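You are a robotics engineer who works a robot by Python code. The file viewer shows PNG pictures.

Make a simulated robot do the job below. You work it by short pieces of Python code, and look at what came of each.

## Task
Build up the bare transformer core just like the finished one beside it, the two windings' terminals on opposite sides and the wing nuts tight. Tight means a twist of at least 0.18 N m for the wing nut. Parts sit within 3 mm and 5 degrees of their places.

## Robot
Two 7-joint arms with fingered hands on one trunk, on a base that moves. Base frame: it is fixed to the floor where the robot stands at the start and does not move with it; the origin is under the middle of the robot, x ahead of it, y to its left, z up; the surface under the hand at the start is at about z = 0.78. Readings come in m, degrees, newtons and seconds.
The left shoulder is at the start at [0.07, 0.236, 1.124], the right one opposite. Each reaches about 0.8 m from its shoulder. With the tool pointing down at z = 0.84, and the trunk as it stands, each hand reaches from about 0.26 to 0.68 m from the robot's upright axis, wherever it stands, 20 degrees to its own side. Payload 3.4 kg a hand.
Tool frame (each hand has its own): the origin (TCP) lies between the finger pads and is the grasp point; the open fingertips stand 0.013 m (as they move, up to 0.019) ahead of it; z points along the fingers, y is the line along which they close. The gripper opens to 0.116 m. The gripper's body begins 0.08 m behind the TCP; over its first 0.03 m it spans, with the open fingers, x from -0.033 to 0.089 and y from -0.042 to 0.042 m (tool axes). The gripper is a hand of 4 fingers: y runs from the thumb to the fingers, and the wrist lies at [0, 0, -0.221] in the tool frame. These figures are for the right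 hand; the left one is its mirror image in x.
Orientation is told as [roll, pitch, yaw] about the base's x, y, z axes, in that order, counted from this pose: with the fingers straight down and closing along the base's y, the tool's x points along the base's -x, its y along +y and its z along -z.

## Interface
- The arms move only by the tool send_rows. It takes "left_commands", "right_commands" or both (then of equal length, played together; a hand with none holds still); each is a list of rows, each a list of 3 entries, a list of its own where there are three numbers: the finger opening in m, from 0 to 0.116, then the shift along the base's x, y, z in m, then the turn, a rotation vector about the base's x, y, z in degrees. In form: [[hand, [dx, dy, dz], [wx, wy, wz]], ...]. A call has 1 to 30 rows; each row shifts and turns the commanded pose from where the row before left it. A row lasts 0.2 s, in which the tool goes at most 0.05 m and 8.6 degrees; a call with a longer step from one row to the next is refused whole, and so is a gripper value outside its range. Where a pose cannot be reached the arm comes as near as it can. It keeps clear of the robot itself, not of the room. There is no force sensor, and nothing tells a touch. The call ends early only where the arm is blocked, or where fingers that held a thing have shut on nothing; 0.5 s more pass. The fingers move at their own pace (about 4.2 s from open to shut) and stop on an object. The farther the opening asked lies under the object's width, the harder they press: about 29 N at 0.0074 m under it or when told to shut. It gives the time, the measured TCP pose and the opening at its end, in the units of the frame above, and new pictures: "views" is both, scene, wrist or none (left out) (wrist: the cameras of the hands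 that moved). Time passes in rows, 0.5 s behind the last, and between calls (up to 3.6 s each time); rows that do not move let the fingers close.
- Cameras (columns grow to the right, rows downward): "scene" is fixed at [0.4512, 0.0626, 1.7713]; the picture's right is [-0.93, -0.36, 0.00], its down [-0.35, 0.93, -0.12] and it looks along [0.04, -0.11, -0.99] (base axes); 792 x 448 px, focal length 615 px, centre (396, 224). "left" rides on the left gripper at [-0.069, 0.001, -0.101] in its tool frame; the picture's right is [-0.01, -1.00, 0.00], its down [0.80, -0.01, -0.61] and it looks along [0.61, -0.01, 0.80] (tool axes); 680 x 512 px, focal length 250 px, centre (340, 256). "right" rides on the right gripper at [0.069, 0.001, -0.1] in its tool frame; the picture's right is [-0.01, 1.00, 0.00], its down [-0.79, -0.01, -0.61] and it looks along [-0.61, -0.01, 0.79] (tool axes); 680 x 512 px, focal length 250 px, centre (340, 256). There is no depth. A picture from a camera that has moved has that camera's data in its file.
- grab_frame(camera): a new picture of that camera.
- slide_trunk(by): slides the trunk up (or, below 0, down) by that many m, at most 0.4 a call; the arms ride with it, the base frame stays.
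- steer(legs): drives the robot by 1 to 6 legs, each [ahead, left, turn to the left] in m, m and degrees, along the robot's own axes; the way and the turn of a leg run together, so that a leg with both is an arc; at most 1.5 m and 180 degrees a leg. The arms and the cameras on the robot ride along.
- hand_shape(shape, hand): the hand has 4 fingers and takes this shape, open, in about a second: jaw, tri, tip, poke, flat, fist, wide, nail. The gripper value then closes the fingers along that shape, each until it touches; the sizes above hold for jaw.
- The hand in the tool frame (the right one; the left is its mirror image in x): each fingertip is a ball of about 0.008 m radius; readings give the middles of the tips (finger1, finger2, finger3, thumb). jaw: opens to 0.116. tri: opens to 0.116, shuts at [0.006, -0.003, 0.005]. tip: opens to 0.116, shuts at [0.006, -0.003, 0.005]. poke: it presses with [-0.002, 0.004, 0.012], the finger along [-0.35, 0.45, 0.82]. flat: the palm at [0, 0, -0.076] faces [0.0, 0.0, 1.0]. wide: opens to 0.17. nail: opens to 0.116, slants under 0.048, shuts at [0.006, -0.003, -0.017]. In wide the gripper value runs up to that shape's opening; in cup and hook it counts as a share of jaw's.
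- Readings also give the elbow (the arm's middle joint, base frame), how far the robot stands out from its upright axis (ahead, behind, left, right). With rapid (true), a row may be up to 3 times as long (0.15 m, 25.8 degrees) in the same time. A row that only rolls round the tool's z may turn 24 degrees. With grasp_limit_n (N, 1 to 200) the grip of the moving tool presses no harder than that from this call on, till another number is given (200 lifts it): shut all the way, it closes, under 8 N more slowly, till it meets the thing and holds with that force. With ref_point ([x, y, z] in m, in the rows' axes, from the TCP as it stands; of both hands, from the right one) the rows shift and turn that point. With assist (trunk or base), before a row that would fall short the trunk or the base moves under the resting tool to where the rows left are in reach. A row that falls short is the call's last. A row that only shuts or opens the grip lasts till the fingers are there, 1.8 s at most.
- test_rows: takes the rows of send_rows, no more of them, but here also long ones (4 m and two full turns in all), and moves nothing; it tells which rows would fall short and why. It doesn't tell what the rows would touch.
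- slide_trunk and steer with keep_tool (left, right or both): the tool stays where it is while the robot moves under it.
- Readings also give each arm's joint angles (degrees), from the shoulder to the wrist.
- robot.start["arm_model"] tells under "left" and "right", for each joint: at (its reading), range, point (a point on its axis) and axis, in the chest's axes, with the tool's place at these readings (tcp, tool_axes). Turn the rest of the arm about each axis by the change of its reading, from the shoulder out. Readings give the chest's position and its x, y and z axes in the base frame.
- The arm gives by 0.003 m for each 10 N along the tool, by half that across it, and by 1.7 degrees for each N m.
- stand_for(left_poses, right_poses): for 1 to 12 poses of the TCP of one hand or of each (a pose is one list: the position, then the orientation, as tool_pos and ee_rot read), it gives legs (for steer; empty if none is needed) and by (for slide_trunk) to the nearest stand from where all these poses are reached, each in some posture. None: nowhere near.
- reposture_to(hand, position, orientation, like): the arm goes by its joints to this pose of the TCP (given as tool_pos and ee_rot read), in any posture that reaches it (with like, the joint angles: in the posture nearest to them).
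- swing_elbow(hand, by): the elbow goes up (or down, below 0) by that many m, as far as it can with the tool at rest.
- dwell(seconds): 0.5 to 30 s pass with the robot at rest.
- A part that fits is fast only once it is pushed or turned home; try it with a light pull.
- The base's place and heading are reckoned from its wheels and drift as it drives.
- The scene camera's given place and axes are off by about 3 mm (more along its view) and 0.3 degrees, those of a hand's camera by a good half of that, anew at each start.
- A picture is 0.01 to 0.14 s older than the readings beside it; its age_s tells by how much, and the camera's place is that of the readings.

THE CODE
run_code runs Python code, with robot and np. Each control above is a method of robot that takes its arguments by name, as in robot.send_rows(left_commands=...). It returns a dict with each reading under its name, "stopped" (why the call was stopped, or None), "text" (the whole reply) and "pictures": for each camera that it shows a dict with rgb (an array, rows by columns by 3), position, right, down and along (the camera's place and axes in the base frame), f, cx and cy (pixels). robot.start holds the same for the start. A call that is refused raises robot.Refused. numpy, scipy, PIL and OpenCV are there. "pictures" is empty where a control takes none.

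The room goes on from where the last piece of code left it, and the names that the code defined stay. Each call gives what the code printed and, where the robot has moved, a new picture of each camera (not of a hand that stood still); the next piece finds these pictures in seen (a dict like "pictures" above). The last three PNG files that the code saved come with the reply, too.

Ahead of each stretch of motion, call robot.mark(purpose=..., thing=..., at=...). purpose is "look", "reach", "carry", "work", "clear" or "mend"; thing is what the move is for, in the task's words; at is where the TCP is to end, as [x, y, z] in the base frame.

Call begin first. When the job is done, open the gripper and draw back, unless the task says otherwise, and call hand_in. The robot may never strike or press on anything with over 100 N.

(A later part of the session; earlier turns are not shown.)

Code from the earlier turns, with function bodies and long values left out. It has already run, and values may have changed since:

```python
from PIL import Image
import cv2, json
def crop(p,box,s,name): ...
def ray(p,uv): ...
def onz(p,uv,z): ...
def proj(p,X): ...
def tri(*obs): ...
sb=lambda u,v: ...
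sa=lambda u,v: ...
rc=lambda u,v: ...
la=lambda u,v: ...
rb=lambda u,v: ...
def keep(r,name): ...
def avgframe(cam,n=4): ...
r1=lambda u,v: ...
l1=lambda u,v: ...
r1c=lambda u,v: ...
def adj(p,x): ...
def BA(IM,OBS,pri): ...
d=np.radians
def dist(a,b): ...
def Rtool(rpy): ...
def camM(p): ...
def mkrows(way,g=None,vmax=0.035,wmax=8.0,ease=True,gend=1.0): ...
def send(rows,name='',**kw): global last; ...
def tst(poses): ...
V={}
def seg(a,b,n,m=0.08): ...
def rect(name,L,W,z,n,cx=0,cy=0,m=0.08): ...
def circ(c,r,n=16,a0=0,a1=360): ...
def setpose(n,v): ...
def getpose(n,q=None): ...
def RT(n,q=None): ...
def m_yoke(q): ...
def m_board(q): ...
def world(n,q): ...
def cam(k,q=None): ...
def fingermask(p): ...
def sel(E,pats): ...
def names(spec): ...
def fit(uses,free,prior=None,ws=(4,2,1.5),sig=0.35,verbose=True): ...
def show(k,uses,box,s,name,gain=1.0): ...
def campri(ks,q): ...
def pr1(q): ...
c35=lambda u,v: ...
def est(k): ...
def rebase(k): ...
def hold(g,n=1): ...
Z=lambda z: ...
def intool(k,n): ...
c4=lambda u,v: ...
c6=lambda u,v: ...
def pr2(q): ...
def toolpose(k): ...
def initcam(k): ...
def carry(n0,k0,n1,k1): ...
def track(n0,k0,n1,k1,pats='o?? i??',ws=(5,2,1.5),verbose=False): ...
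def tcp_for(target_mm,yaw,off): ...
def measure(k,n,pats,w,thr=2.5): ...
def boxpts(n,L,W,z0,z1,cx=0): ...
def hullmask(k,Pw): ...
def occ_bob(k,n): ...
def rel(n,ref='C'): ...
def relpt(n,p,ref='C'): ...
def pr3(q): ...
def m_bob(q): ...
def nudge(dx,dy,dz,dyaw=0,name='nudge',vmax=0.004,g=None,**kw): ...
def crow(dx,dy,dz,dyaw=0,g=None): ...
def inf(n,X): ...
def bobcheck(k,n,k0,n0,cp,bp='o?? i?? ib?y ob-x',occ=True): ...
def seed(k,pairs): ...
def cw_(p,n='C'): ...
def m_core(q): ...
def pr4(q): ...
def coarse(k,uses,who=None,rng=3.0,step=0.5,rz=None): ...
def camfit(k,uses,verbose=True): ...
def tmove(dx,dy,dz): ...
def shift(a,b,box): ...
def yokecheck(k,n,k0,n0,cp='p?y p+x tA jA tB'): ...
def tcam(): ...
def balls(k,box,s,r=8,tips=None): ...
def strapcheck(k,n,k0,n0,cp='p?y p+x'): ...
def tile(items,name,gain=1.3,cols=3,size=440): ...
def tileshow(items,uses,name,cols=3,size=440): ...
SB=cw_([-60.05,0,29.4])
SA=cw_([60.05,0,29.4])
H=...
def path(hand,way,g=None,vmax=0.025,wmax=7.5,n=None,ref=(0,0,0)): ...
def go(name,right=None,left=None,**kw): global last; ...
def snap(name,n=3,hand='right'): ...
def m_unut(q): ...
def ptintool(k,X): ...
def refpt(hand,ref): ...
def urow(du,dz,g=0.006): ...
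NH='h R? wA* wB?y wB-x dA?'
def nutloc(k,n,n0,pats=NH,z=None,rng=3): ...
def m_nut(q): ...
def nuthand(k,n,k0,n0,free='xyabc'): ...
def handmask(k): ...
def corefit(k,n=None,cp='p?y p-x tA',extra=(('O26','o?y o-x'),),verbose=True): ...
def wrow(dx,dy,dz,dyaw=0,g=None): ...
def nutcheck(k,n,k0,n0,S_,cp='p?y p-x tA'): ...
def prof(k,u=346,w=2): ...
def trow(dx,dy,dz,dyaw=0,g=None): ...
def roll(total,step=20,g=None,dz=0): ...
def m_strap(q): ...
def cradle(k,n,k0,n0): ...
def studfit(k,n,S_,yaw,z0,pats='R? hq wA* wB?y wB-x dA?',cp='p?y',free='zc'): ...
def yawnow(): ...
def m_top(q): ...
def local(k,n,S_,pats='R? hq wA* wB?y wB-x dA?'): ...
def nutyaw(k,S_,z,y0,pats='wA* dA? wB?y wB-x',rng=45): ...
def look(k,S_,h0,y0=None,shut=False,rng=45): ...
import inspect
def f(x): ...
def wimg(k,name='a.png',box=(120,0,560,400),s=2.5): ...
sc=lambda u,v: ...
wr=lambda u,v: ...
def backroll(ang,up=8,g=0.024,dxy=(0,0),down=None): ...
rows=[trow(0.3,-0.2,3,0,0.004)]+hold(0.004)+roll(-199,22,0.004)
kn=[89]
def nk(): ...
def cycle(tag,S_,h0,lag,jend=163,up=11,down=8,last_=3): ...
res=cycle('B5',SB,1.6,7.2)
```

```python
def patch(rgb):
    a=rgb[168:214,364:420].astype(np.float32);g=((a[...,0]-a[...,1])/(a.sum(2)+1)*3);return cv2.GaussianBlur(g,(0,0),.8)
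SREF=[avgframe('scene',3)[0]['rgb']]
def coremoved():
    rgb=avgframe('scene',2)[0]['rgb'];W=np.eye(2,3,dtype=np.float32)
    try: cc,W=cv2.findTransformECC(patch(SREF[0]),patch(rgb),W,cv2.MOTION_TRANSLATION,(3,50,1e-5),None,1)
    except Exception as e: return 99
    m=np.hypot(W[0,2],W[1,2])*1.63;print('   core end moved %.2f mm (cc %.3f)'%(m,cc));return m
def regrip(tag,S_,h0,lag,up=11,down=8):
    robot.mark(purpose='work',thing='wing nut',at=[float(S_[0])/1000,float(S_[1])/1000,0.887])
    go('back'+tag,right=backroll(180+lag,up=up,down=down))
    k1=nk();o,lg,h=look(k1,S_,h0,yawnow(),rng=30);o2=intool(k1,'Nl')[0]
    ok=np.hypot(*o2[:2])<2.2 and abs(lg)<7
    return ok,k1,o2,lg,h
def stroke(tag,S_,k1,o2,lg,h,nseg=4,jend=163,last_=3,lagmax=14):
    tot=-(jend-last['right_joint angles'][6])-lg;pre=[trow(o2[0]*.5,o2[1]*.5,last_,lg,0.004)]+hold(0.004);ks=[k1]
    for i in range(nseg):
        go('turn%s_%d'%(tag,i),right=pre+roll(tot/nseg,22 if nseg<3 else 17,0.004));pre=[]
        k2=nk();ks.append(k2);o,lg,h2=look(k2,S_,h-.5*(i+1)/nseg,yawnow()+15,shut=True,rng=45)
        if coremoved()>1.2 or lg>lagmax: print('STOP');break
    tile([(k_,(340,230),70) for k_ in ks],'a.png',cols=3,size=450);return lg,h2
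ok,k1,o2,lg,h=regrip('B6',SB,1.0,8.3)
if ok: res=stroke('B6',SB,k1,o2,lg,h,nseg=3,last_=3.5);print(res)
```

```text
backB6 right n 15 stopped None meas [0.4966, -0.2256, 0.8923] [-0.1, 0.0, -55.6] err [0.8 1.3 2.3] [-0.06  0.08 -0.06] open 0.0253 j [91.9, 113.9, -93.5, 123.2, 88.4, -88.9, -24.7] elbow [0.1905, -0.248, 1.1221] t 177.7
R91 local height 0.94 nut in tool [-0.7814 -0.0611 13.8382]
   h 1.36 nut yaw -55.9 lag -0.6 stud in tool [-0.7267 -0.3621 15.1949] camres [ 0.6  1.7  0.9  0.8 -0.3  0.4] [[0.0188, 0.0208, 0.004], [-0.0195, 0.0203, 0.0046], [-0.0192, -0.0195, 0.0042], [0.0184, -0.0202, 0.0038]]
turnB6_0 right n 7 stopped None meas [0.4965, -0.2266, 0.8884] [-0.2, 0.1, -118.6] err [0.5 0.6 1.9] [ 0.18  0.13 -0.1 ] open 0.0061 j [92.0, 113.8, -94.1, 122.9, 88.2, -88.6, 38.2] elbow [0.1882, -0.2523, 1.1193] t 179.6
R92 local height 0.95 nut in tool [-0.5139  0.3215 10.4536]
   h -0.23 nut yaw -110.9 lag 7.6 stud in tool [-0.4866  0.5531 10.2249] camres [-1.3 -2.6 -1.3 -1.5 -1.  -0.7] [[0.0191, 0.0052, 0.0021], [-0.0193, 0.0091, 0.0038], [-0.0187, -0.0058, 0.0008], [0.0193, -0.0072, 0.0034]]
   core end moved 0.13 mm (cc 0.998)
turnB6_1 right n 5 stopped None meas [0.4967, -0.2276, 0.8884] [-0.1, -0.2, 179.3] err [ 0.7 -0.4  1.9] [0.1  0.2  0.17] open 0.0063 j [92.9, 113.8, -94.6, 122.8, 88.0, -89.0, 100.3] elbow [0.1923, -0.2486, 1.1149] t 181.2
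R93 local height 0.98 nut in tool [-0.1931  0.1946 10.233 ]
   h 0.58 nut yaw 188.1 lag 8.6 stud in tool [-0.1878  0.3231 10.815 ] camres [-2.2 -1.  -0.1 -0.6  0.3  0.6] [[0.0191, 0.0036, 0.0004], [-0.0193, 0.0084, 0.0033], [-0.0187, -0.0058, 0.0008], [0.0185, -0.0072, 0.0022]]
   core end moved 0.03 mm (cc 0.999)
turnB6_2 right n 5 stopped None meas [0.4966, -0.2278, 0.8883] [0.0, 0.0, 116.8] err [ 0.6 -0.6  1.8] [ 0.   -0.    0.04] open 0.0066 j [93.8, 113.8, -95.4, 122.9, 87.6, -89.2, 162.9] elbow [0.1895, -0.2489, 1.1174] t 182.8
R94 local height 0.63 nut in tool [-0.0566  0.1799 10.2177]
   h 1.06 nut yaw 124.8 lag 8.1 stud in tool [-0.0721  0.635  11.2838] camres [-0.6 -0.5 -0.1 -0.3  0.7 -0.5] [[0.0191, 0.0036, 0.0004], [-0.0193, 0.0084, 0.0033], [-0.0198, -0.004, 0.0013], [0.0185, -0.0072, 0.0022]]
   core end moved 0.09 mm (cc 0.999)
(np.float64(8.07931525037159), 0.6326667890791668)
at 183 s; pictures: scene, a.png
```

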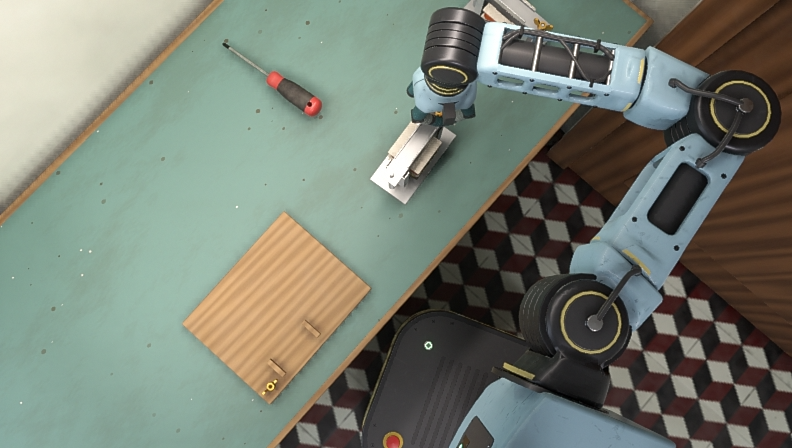

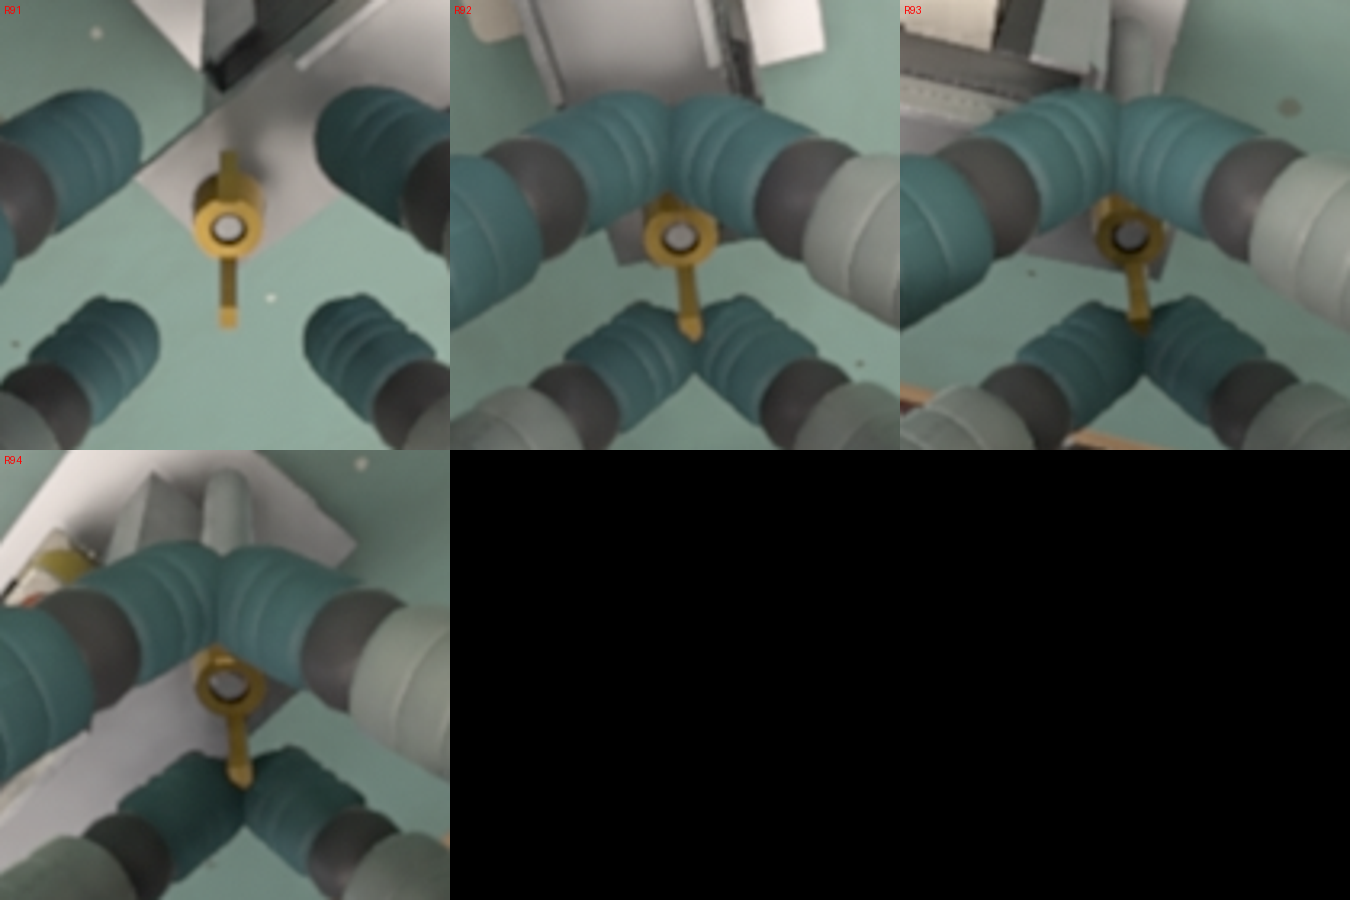

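```python
ok,k1,o2,lg,h=regrip('B7',SB,0.5,8.1)
if ok: res=stroke('B7',SB,k1,o2,lg,h,nseg=3,last_=3.5);print(res)
```

```text
backB7 right n 15 stopped None meas [0.4975, -0.2282, 0.8917] [0.0, -0.1, -55.0] err [ 1.5 -1.   2.2] [-0.08 -0.06  0.14] open 0.0247 j [92.7, 113.9, -93.9, 122.9, 88.2, -89.1, -25.5] elbow [0.1913, -0.2468, 1.1172] t 186.3
R95 local height 0.53 nut in tool [ 0.781  -0.2417 14.0592]
   h 0.09 nut yaw -55.7 lag -1.0 stud in tool [ 0.92   -0.8598 14.1458] camres [ 0.5 -1.1  2.1 -0.2  2.1  0.5] [[0.019, 0.0193, 0.0042], [-0.0197, 0.0203, 0.004], [-0.0182, -0.0191, 0.0035], [0.0188, -0.0199, 0.0039]]
turnB7_0 right n 7 stopped None meas [0.4971, -0.2272, 0.8881] [0.0, 0.0, -118.9] err [ 1.4 -0.2  2.1] [ 0.    0.   -0.27] open 0.006 j [93.7, 114.0, -95.7, 123.1, 87.4, -88.8, 38.4] elbow [0.189, -0.2474, 1.1179] t 188.3
R96 local height 0.44 nut in tool [-0.5628  0.691   9.3308]
   h -0.21 nut yaw -110.5 lag 8.1 stud in tool [-0.5638  0.6682  9.1192] camres [-1.6 -1.1 -0.9 -1.1 -0.3 -1. ] [[0.0189, 0.0037, 0.0021], [-0.0187, 0.0084, 0.0037], [-0.0188, -0.0034, 0.0015], [0.0187, -0.0054, 0.0027]]
   core end moved 0.18 mm (cc 0.998)
turnB7_1 right n 5 stopped None meas [0.4961, -0.2265, 0.8871] [-0.2, 0.0, 178.9] err [0.4 0.5 1.1] [ 0.2  -0.    0.03] open 0.0051 j [93.6, 113.9, -95.3, 122.9, 87.7, -88.9, 100.8] elbow [0.1874, -0.2502, 1.1149] t 190.0
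R97 local height 0.57 nut in tool [-0.7493  0.6006 10.4194]
   h -0.06 nut yaw 188.1 lag 9.1 stud in tool [-0.6751  0.8682 10.3571] camres [-0.6 -1.   0.5 -0.9 -0.2  0.1] [[0.0191, 0.0052, 0.002], [-0.0195, 0.0095, 0.0045], [-0.019, -0.005, 0.0018], [0.0195, -0.0067, 0.0029]]
   core end moved 0.06 mm (cc 0.999)
turnB7_2 right n 5 stopped None meas [0.4966, -0.2276, 0.8864] [-0.2, 0.0, 116.6] err [ 0.9 -0.6  0.4] [ 0.09 -0.18  0.24] open 0.0062 j [94.6, 114.1, -96.0, 123.1, 87.3, -89.3, 162.9] elbow [0.1919, -0.2491, 1.1135] t 191.6
R98 local height 0.26 nut in tool [-0.2907  0.0573 10.3336]
   h -0.35 nut yaw 125.5 lag 8.8 stud in tool [-0.2525  0.4595  9.9859] camres [-1.8 -0.1 -0.   0.   1.6 -0.2] [[0.0195, 0.003, 0.0016], [-0.0191, 0.0084, 0.0033], [-0.019, -0.005, 0.0018], [0.0198, -0.0075, 0.0032]]
   core end moved 0.08 mm (cc 0.999)
(np.float64(8.78094622888408), 0.2595852223652173)
at 192 s; pictures: scene, a.png
```

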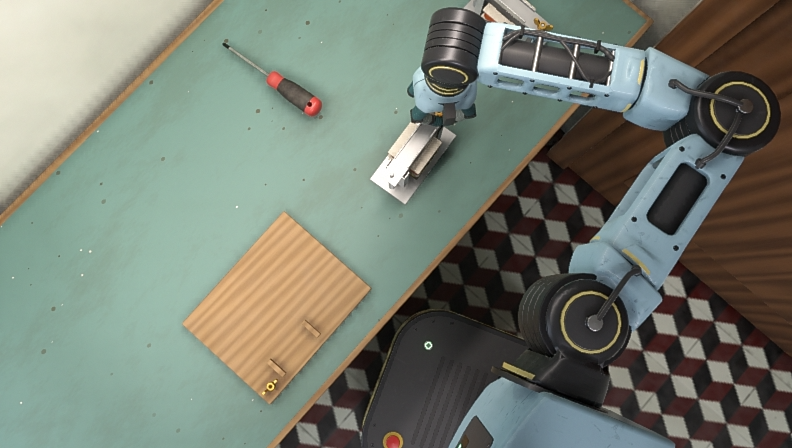

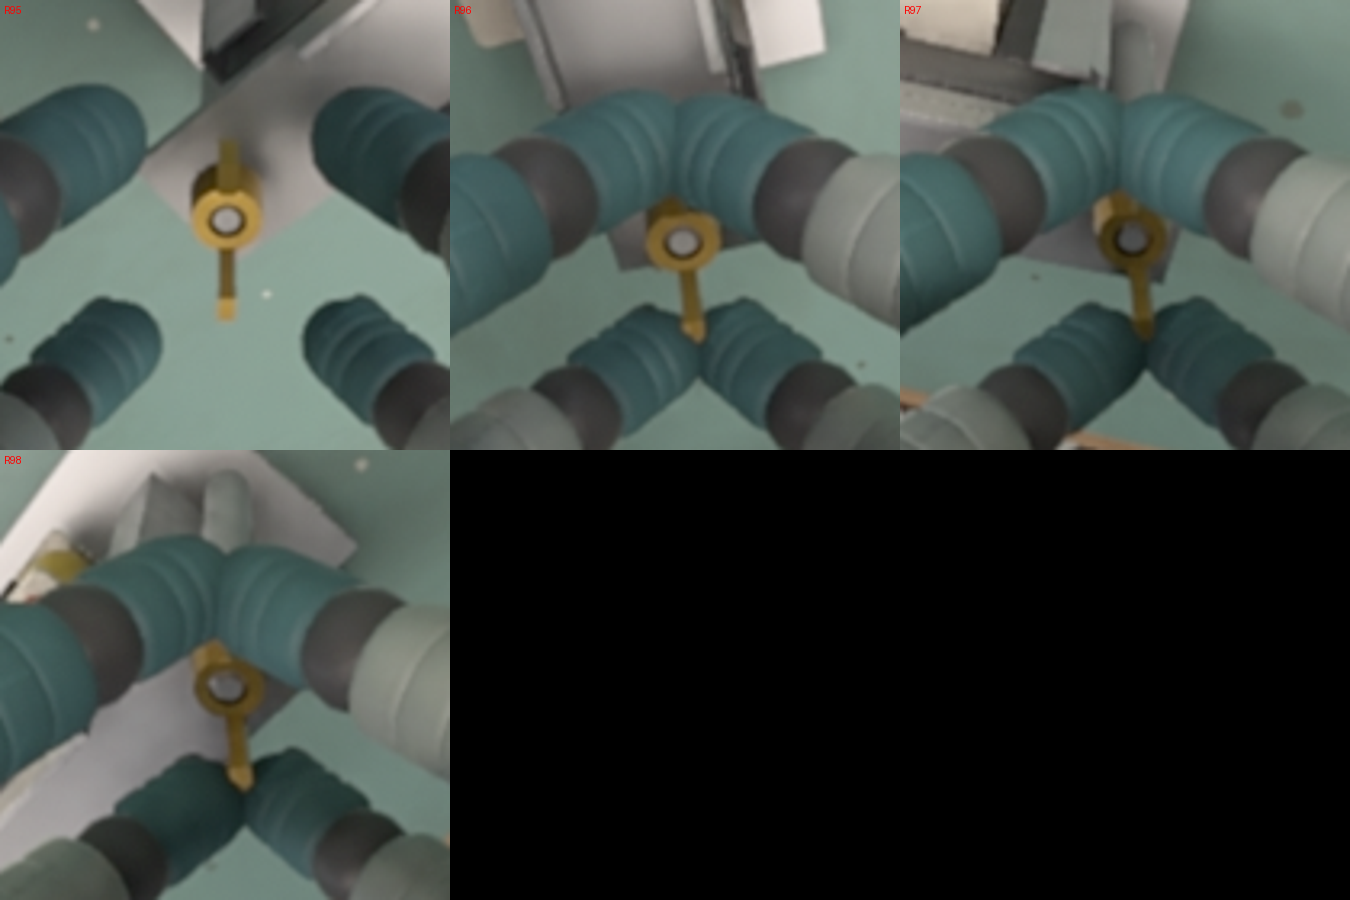

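```python
items=[]
for k in ['R89','R91','R95','R92','R96']:
    items.append((k,proj(cam(k),SA-[0,0,5]),40))
tile(items,'a.png',cols=3,size=450)
print([k for k in V])
tile([('R87',(37,299),36),('R95',(340,228),36)],'b.png',cols=2,size=650)
```

```text
['R2', 'R3', 'R1', 'L1', 'S0', 'R0', 'L0', 'R4', 'R5', 'R6', 'S2', 'S1', 'R7', 'R8', 'R9', 'R9b', 'R10', 'R11', 'R12', 'R13', 'R14', 'R15', 'R16', 'R17', 'R18', 'R18b', 'R18c', 'R19', 'R20', 'R21', 'R22', 'R23', 'R24', 'R25', 'R26', 'R27', 'R28', 'R29', 'R30', 'R31', 'R32', 'R33', 'R34', 'R35', 'R36', 'R37', 'R38', 'R39', 'R40', 'R41', 'R42', 'R43', 'R44', 'R45', 'R46', 'R47', 'R48', 'R48e', 't0', 't1', 't2', 'R48s', 'S3', 'L3', 'R50', 'R51', 'R52', 'R53', 'R54', 'L4', 'S4', 'R55', 'R56', 'R57', 'R58', 'R59', 'R60', 'R61', 'R62', 'R63', 'R64', 'R65', 'R66', 'R67', 'R68', 'R69', 'R70', 'R71', 'R72', 'R73', 'R74', 'R75', 'R76', 'R77', 'R78', 'R79', 'R80', 'R81', 'R82', 'S82', 'L82', 'R83', 'S83', 'R84', 'S84', 'R84b', 'R85', 'R86', 'R87', 'R88', 'R89', 'R90', 'R91', 'R92', 'R93', 'R94', 'R95', 'R96', 'R97', 'R98']
at 192 s; pictures: a.png, b.png
```

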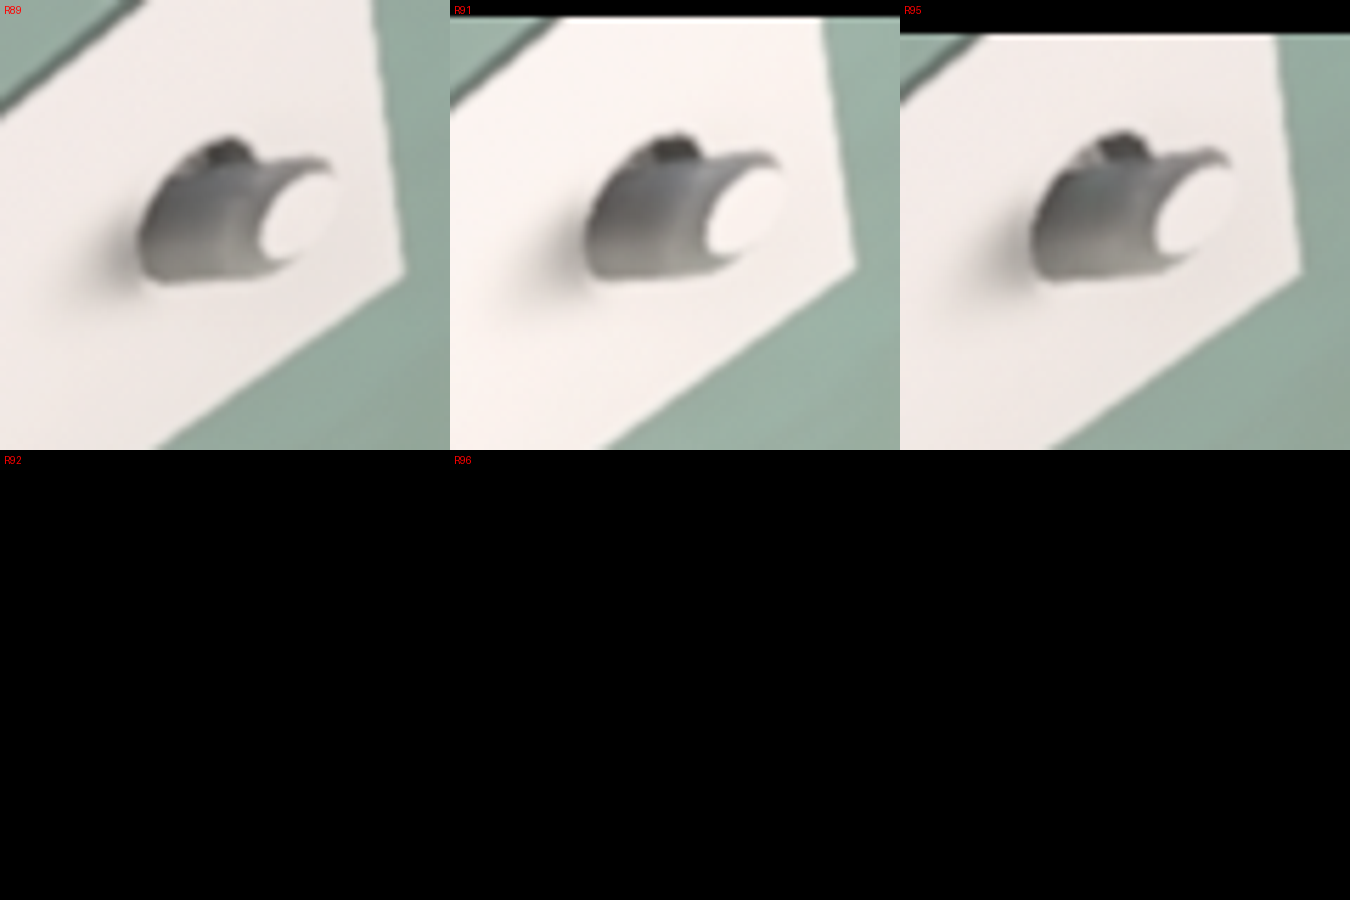

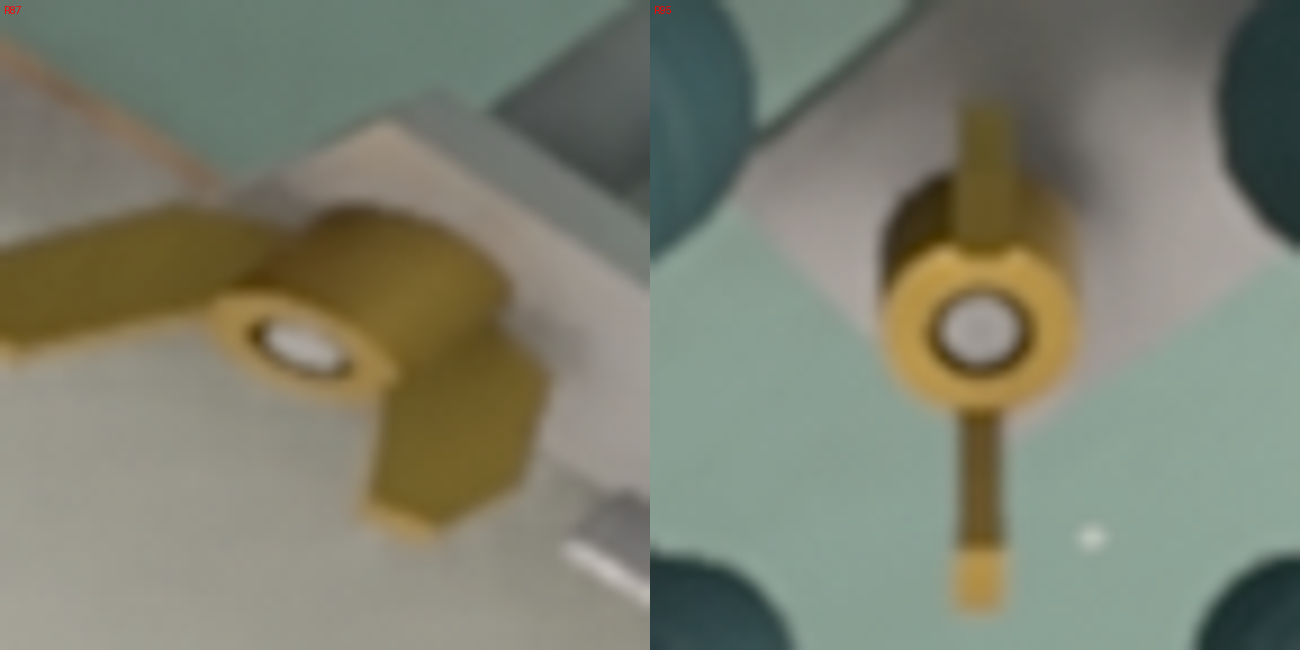

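```python
print(getpose('N1b'))
N1=getpose('N1b')[:3];c_=[]
for k in V:
    if k[0] in 'RL':
        try:
            c=cam(k);dd=(N1-c['position'])@c['along'];uv=proj(c,N1)
            if dd>0 and 20<uv[0]<660 and 20<uv[1]<380: c_.append((round(dd),k,uv.round()))
        except Exception as e: pass
print(sorted(c_,key=lambda a:a[0])[:40])
p,_=avgframe('scene',6);V['S99']=p;setpose('S99',getpose('S0'))
crop(V['S99'],(240,340,310,410),12,'a.png')
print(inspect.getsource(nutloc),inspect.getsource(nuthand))
```

```text
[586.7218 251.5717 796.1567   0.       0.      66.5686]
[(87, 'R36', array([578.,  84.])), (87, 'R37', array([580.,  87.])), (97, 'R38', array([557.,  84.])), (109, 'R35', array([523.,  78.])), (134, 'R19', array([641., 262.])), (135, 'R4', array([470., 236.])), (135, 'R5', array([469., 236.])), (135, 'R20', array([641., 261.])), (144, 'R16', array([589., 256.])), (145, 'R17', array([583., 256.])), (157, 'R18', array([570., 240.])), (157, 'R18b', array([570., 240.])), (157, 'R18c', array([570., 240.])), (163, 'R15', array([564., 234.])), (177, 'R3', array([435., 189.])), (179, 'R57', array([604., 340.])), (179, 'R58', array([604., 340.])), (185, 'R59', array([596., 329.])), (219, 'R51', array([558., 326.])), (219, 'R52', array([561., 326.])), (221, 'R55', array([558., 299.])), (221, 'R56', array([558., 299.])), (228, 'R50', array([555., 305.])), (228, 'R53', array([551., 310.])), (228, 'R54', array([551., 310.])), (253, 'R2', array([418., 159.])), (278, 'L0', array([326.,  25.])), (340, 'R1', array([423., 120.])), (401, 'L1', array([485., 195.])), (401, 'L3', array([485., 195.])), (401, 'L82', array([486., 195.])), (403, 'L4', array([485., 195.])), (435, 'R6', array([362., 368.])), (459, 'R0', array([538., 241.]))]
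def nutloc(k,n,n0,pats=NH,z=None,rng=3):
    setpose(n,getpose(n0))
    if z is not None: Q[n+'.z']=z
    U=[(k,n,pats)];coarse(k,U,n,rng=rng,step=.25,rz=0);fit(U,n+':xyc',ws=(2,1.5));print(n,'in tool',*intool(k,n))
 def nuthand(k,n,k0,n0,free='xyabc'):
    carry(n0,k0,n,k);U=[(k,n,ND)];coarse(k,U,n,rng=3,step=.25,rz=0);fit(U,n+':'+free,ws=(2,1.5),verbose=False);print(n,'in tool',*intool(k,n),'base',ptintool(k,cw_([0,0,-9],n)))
at 192 s; pictures: a.png
```

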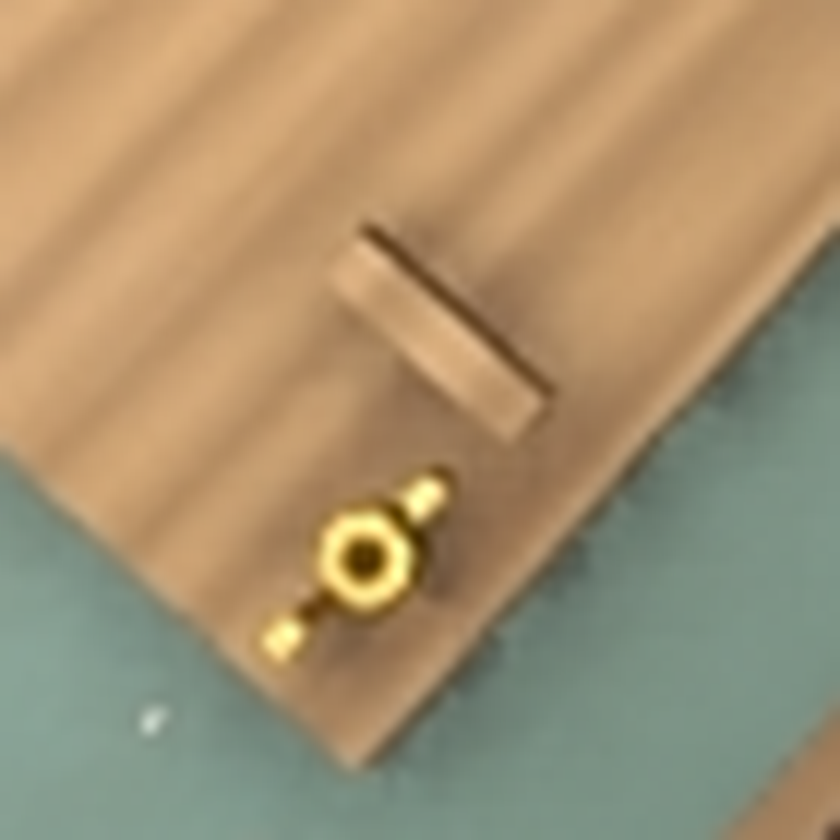

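```python
V['Sref']=dict(V['S99']);V['Sref']['rgb']=SREF[0]
tile([('Sref',(394,176),20),('S99',(394,176),20)],'a.png',cols=2,size=600,gain=.8)
df=V['S99']['rgb'].astype(float)/V['S99']['rgb'][156:196,374:414].mean((0,1))-SREF[0]/SREF[0][156:196,374:414].mean((0,1))
Image.fromarray((128+400*df[156:196,374:414]).clip(0,255).astype(np.uint8)).resize((600,600),Image.BICUBIC).save('b.png')
c=cam('S99');print(onz(c,np.array([240+365/12,340+558/12]),796.2));a=onz(c,np.array([240+280/12,340+640/12]),804.2);b=onz(c,np.array([240+425/12,340+497/12]),804.2);print((a+b)/2,np.degrees(np.arctan2(*(a-b)[1::-1])))
for k in ['R58','R59','R60','R61','R62','R63','R64','R65','R66','R67','R68','R69','R70','R71','R72','R73','R74','R75','R76','R77','R78']:
    r=V[k]['rd'];print(k,r['clock'],r['right_tool_pos'],r['right_ee_rot'],r['right_opening'],r['right_joint angles'],r['right_fingertips'])
```

```text
[586.5792 251.8633 796.2   ]
[586.4802 252.0889 804.2   ] 65.8446406059517
R58 110.2 [0.6343, 0.0494, 0.8046] [0.0, -0.1, 38.4] 0.0001 [80.3, 54.2, -96.4, 111.5, 79.3, -78.9, -69.2] [[0.0195, 0.0089, 0.0038], [-0.019, 0.006, 0.0024], [-0.019, -0.0052, 0.0037], [0.0189, -0.0056, 0.0042]]
R59 111.0 [0.6349, 0.0503, 0.8104] [0.0, -0.1, 38.4] 0.0001 [80.9, 54.4, -95.9, 111.7, 79.9, -79.6, -69.3] [[0.0195, 0.0089, 0.0038], [-0.019, 0.006, 0.0024], [-0.019, -0.0052, 0.0037], [0.0189, -0.0056, 0.0042]]
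R60 114.0 [0.6133, -0.0859, 0.8115] [-0.1, 0.1, 70.0] 0.0001 [79.8, 77.2, -95.1, 114.3, 81.3, -77.2, -121.3] [[0.0195, 0.0089, 0.0038], [-0.019, 0.006, 0.0024], [-0.019, -0.0052, 0.0037], [0.0189, -0.0056, 0.0042]]
R61 117.4 [0.5004, -0.2198, 0.8982] [-0.1, 0.0, 84.2] 0.0001 [89.3, 113.0, -89.9, 123.7, 89.9, -89.3, -163.0] [[0.0195, 0.0089, 0.0038], [-0.019, 0.006, 0.0024], [-0.019, -0.0052, 0.0037], [0.0189, -0.0056, 0.0042]]
R62 118.5 [0.5007, -0.2218, 0.8944] [0.0, -0.1, 84.0] 0.0001 [88.8, 112.9, -90.5, 123.5, 89.5, -88.3, -163.1] [[0.0195, 0.0089, 0.0038], [-0.019, 0.006, 0.0024], [-0.019, -0.0052, 0.0037], [0.0189, -0.0056, 0.0042]]
R63 119.3 [0.5005, -0.2216, 0.8931] [0.0, -0.1, 84.0] 0.0001 [88.6, 113.0, -90.8, 123.3, 89.3, -87.9, -163.3] [[0.0195, 0.0089, 0.0038], [-0.019, 0.006, 0.0024], [-0.019, -0.0052, 0.0037], [0.0189, -0.0056, 0.0042]]
R64 120.0 [0.4996, -0.2198, 0.8913] [-0.1, -0.1, 84.0] 0.0001 [88.5, 113.1, -90.9, 123.7, 89.2, -87.6, -163.2] [[0.0195, 0.0089, 0.0038], [-0.019, 0.006, 0.0024], [-0.019, -0.0052, 0.0037], [0.0189, -0.0056, 0.0042]]
R65 120.5 [0.4989, -0.2192, 0.8898] [0.0, -0.1, 84.0] 0.0001 [88.4, 112.9, -91.0, 123.6, 89.1, -87.5, -163.0] [[0.0195, 0.0089, 0.0038], [-0.019, 0.006, 0.0024], [-0.019, -0.0052, 0.0037], [0.0189, -0.0056, 0.0042]]
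R66 121.1 [0.4993, -0.2211, 0.8885] [0.0, 0.0, 84.2] 0.0001 [88.3, 112.9, -91.2, 123.5, 88.9, -87.1, -163.0] [[0.0195, 0.0089, 0.0038], [-0.019, 0.006, 0.0024], [-0.019, -0.0052, 0.0037], [0.0189, -0.0056, 0.0042]]
R67 123.5 [0.4981, -0.2271, 0.886] [0.0, -0.1, 84.2] 0.0142 [88.0, 113.5, -91.4, 122.5, 89.0, -86.7, -164.7] [[0.0186, 0.0151, 0.0047], [-0.0189, 0.0153, 0.0037], [-0.0189, -0.0126, 0.0039], [0.0188, -0.0145, 0.003]]
R68 125.2 [0.4977, -0.2285, 0.8849] [0.0, -0.3, 82.7] 0.0 [87.9, 113.5, -91.4, 122.3, 89.1, -86.5, -163.6] [[0.0191, 0.0038, 0.0041], [-0.0189, 0.0065, 0.0039], [-0.0185, -0.0059, 0.0035], [0.0185, -0.0046, 0.0044]]
R69 128.1 [0.4977, -0.2294, 0.8842] [0.2, 0.1, -97.4] 0.0 [88.3, 113.4, -91.6, 122.3, 88.9, -86.9, 16.6] [[0.0191, 0.0038, 0.0041], [-0.0189, 0.0065, 0.0039], [-0.0188, -0.0038, 0.0025], [0.0181, -0.0061, 0.0029]]
R70 128.8 [0.4967, -0.228, 0.8848] [0.2, 0.1, -97.3] 0.0 [88.2, 113.7, -91.6, 122.7, 88.8, -86.8, 16.8] [[0.0191, 0.0048, 0.0044], [-0.0189, 0.0076, 0.0053], [-0.0183, -0.0051, 0.0041], [0.0181, -0.0061, 0.0029]]
R71 129.4 [0.4965, -0.2283, 0.8813] [0.2, 0.1, -97.3] 0.0 [88.1, 113.7, -91.8, 122.8, 88.7, -86.5, 16.7] [[0.0191, 0.0048, 0.0044], [-0.0189, 0.0076, 0.0053], [-0.0183, -0.0051, 0.0041], [0.0181, -0.0061, 0.0029]]
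R72 130.1 [0.4966, -0.2283, 0.8811] [0.3, 0.2, -97.4] 0.0 [88.1, 113.8, -91.8, 122.7, 88.8, -86.3, 16.7] [[0.0191, 0.0048, 0.0044], [-0.0196, 0.0072, 0.0043], [-0.0193, -0.0039, 0.0026], [0.0181, -0.0061, 0.0029]]
R73 131.6 [0.4963, -0.2272, 0.8813] [-0.1, -0.1, -97.2] 0.0121 [87.9, 113.6, -92.0, 122.6, 88.7, -86.3, 16.5] [[0.0198, 0.0109, 0.0024], [-0.0184, 0.0156, 0.005], [-0.0185, -0.0153, 0.0052], [0.018, -0.0142, 0.0047]]
R74 132.7 [0.5002, -0.2284, 0.8891] [0.1, 0.1, -90.7] 0.0134 [88.0, 113.2, -90.4, 122.4, 89.4, -87.5, 10.3] [[0.0191, 0.0229, 0.0063], [-0.0184, 0.0156, 0.005], [-0.0185, -0.0153, 0.0052], [0.018, -0.0142, 0.0047]]
R75 134.9 [0.4967, -0.2285, 0.8905] [0.0, 0.1, -90.7] 0.0008 [87.9, 114.0, -90.2, 122.9, 89.5, -87.6, 10.0] [[0.0192, 0.0085, 0.0029], [-0.0189, 0.0071, 0.0041], [-0.0194, -0.0048, 0.002], [0.0185, -0.0043, 0.003]]
R76 137.5 [0.4983, -0.2264, 0.8895] [0.2, -0.1, 114.4] 0.0001 [90.2, 113.6, -92.2, 122.9, 88.9, -88.4, 165.5] [[0.0192, 0.0085, 0.0029], [-0.0191, 0.0045, 0.0025], [-0.0194, -0.0048, 0.002], [0.0188, -0.0057, 0.0039]]
R77 142.3 [0.4975, -0.2258, 0.8903] [0.0, -0.2, 87.3] 0.0219 [89.9, 113.7, -91.9, 123.0, 89.0, -88.2, -167.6] [[0.0185, 0.0177, 0.005], [-0.0183, 0.018, 0.0039], [-0.019, -0.0189, 0.005], [0.0194, -0.0192, 0.0046]]
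R78 144.9 [0.499, -0.2291, 0.8895] [0.0, 0.0, 87.5] 0.004 [89.7, 113.5, -92.0, 122.5, 88.7, -87.9, -168.0] [[0.0189, 0.0009, 0.0016], [-0.0192, 0.0096, 0.0036], [-0.0191, -0.0018, 0.0032], [0.019, -0.0085, 0.0035]]
at 192 s; pictures: a.png, b.png
```

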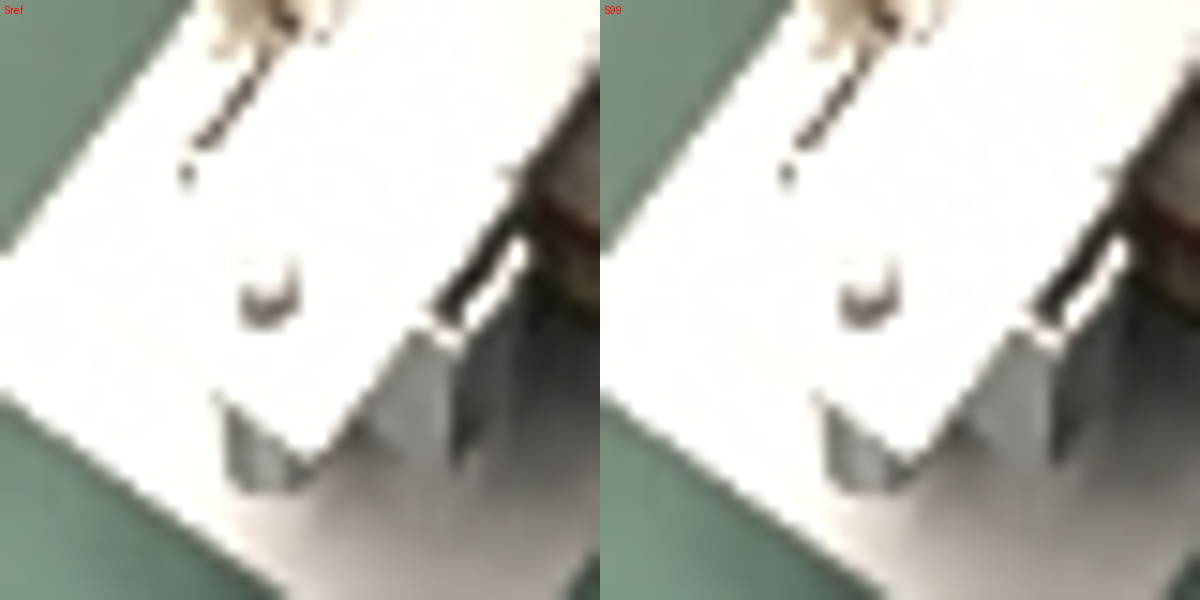

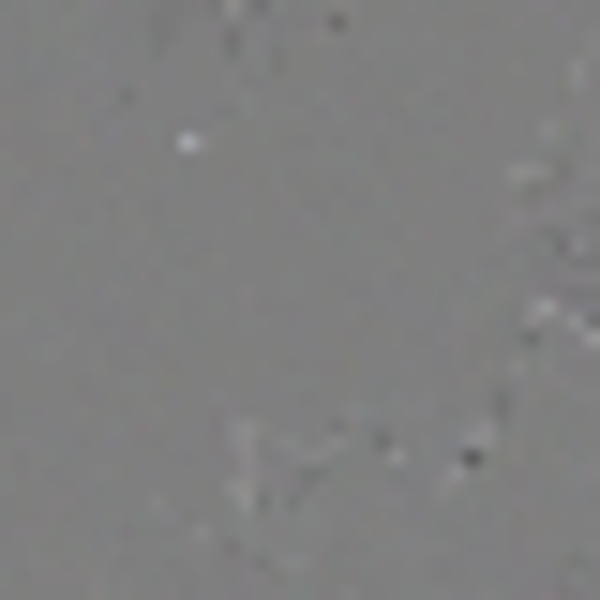

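```python
N1=np.array([586.6,251.8,796.2]);yN=66.3;eN=np.array([np.cos(d(yN)),np.sin(d(yN)),0])
tgt=(N1+7.8*eN)/1000;tgt[2]=0.828
g=0.018
pre=[wrow(0,0,3,0,g),wrow(0,0,5,0,g),wrow(0,0,10,0,g),wrow(0,3,16,0,g)]
p0=H['right']['p']+np.sum([r_[1] for r_ in pre],0);y0=yawnow()-360;tot=yN-y0;print(p0,tot)
n=20;w=np.ones(n);w[0]=w[-1]=.3;w[1]=w[-2]=.7;s=np.r_[0,np.cumsum(w)]/w.sum()
xy=p0[:2]+np.outer(s,tgt[:2]-p0[:2]);z=np.interp(s,[0,.12,.42,.8,.93,1],[p0[2],0.935,0.93,0.868,0.843,tgt[2]])
sr=np.clip(s/0.93,0,1)
rows=pre+[[0.014,[float(a[0]),float(a[1]),float(b)],[0.,0.,float(c_)]] for a,b,c_ in zip(np.diff(xy,axis=0),np.diff(z),np.diff(sr)*tot)]
print(max(r_[2][2] for r_ in rows),max(np.linalg.norm(r_[1]) for r_ in rows))
t=robot.test_rows(right_commands=rows);print(t['text'])
```

```text
[ 0.4957 -0.224   0.92  ] 309.9408731320548
18.514986447554076 0.029464883093323867
every row is in reach
right fingertips at the last pose, as now bent (base frame): [[0.578, 0.243, 0.827], [0.589, 0.28, 0.826], [0.602, 0.274, 0.827], [0.588, 0.237, 0.826]]
at 192 s; pictures: scene
```

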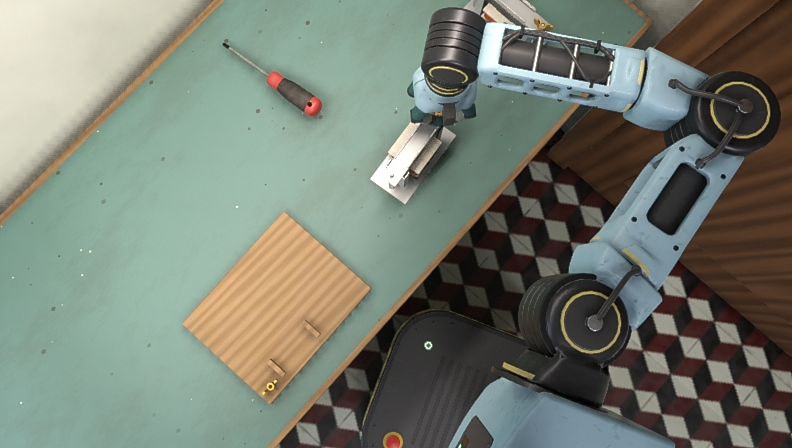

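```python
robot.mark(purpose='reach',thing='second wing nut',at=[float(tgt[0]),float(tgt[1]),0.8045])
go('toN1',right=rows,rapid=True)
k=nk();snap(k);print(k);V[k]['occ']=handmask(k);nutloc(k,'N1c','N1b');show(k,[(k,'N1c',NH)],(260,130,420,290),6,'a.png',1.2);print(last['right_fingertips'],NH)
```

```text
toN1 right n 24 stopped None meas [0.5892, 0.259, 0.8291] [0.1, -0.1, 66.3] err [-0.5  0.1  1.1] [0.13 0.05 0.  ] open 0.0138 j [85.8, 17.5, -98.4, 103.1, 83.9, -81.4, -69.6] elbow [0.5418, -0.0392, 1.0995] t 197.4
R99
R99 N1c n 48 mad 0.13 
   N1c.x=586.55(0.04) N1c.y=251.14(0.05) N1c.c=66.57(0.24)
N1c in tool [ 9.1663 -0.3145 31.9138] [-0.2675  0.0741  0.104 ]
[[0.0185, 0.0148, 0.0051], [-0.019, 0.0143, 0.0048], [-0.0193, -0.0137, 0.004], [0.0188, -0.0155, 0.0044]] h R? wA* wB?y wB-x dA?
at 197 s; pictures: scene, right, a.png
```

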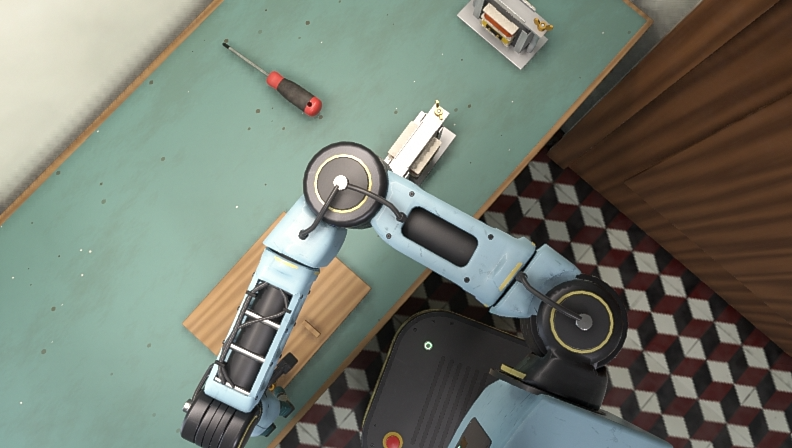

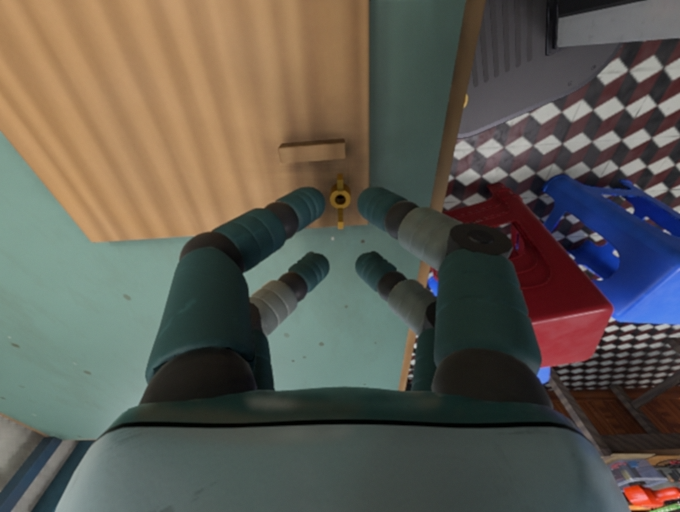

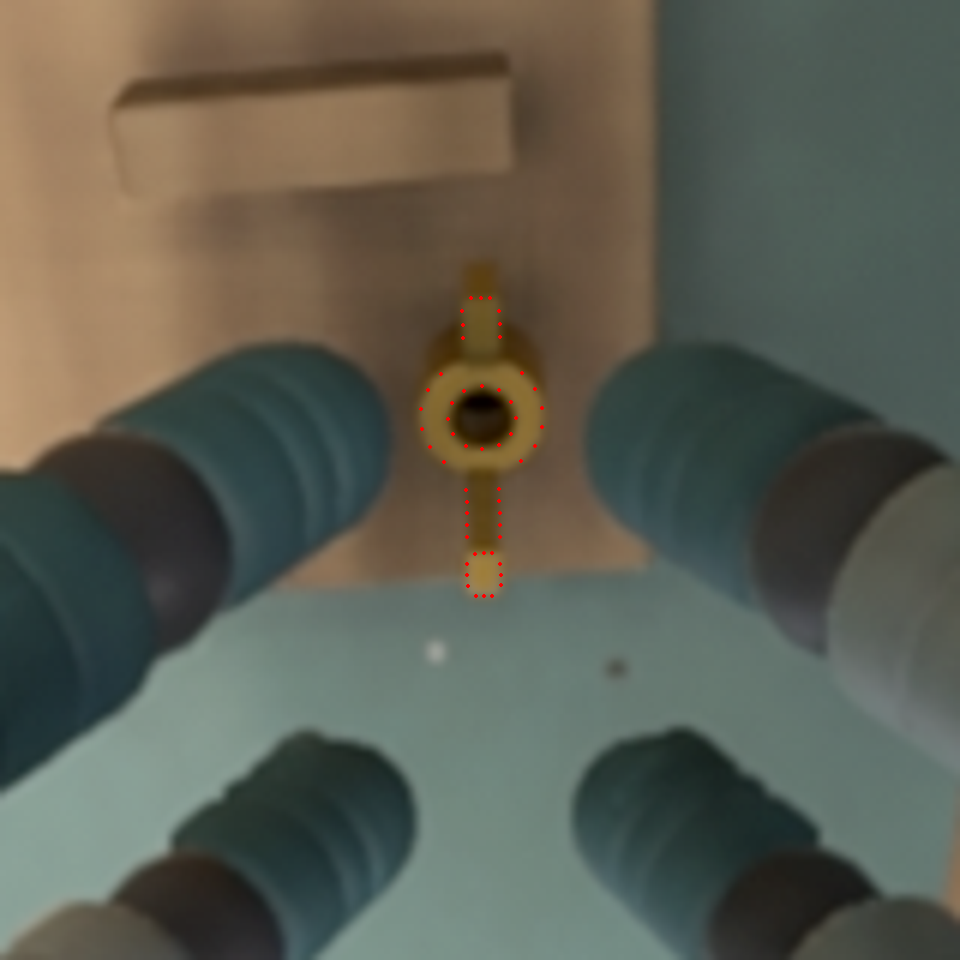

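```python
for kk in ('57','58','59','61','66'):
    try: print(kk,intool('R'+kk,'N'+kk))
    except Exception as e: print(kk,e)
rows=[trow(1.3*a,-0.6*a,24.3*b,0,0.014) for a,b in ((.5,.2),(.5,.35),(0,.27),(0,.13),(0,.05))]
go('downN1',right=rows)
k=nk();snap(k);print(k);V[k]['occ']=handmask(k);nutloc(k,'N100','N1c');show(k,[(k,'N100',NH)],(260,130,420,290),6,'a.png',1.2);print(last['right_fingertips'])
```

```text
57 (array([ 8.9088, -0.6499,  6.4599]), array([-0.1124, -0.0354, -0.22  ]))
58 (array([7.8203, 2.1312, 8.2264]), array([-0.9599, -0.0368, -1.5739]))
59 (array([7.8142, 2.1474, 8.2264]), array([-0.8615, -0.0364, -1.2607]))
61 (array([7.827 , 2.1345, 8.2266]), array([-0.8479, -0.0369, -1.0253]))
66 (array([7.7609, 1.9182, 8.2272]), array([-0.5528, -0.035 , -1.2148]))
downN1 right n 5 stopped None meas [0.5907, 0.2584, 0.8047] [0.1, -0.1, 66.3] err [0.9 0.9 1. ] [0.13 0.05 0.  ] open 0.0138 j [84.5, 17.1, -101.3, 101.6, 82.1, -78.3, -70.0] elbow [0.5381, -0.0372, 1.0898] t 198.8
R100
R100 N100 n 46 mad 0.10 
   N100.x=587.41(0.04) N100.y=251.71(0.05) N100.c=66.96(0.25)
N100 in tool [7.8614 2.1227 8.4274] [-0.1777  0.0775  0.4171]
[[0.0185, 0.0148, 0.0051], [-0.019, 0.0143, 0.0048], [-0.0193, -0.0137, 0.004], [0.0188, -0.0155, 0.0044]]
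at 199 s; pictures: scene, right, a.png
```

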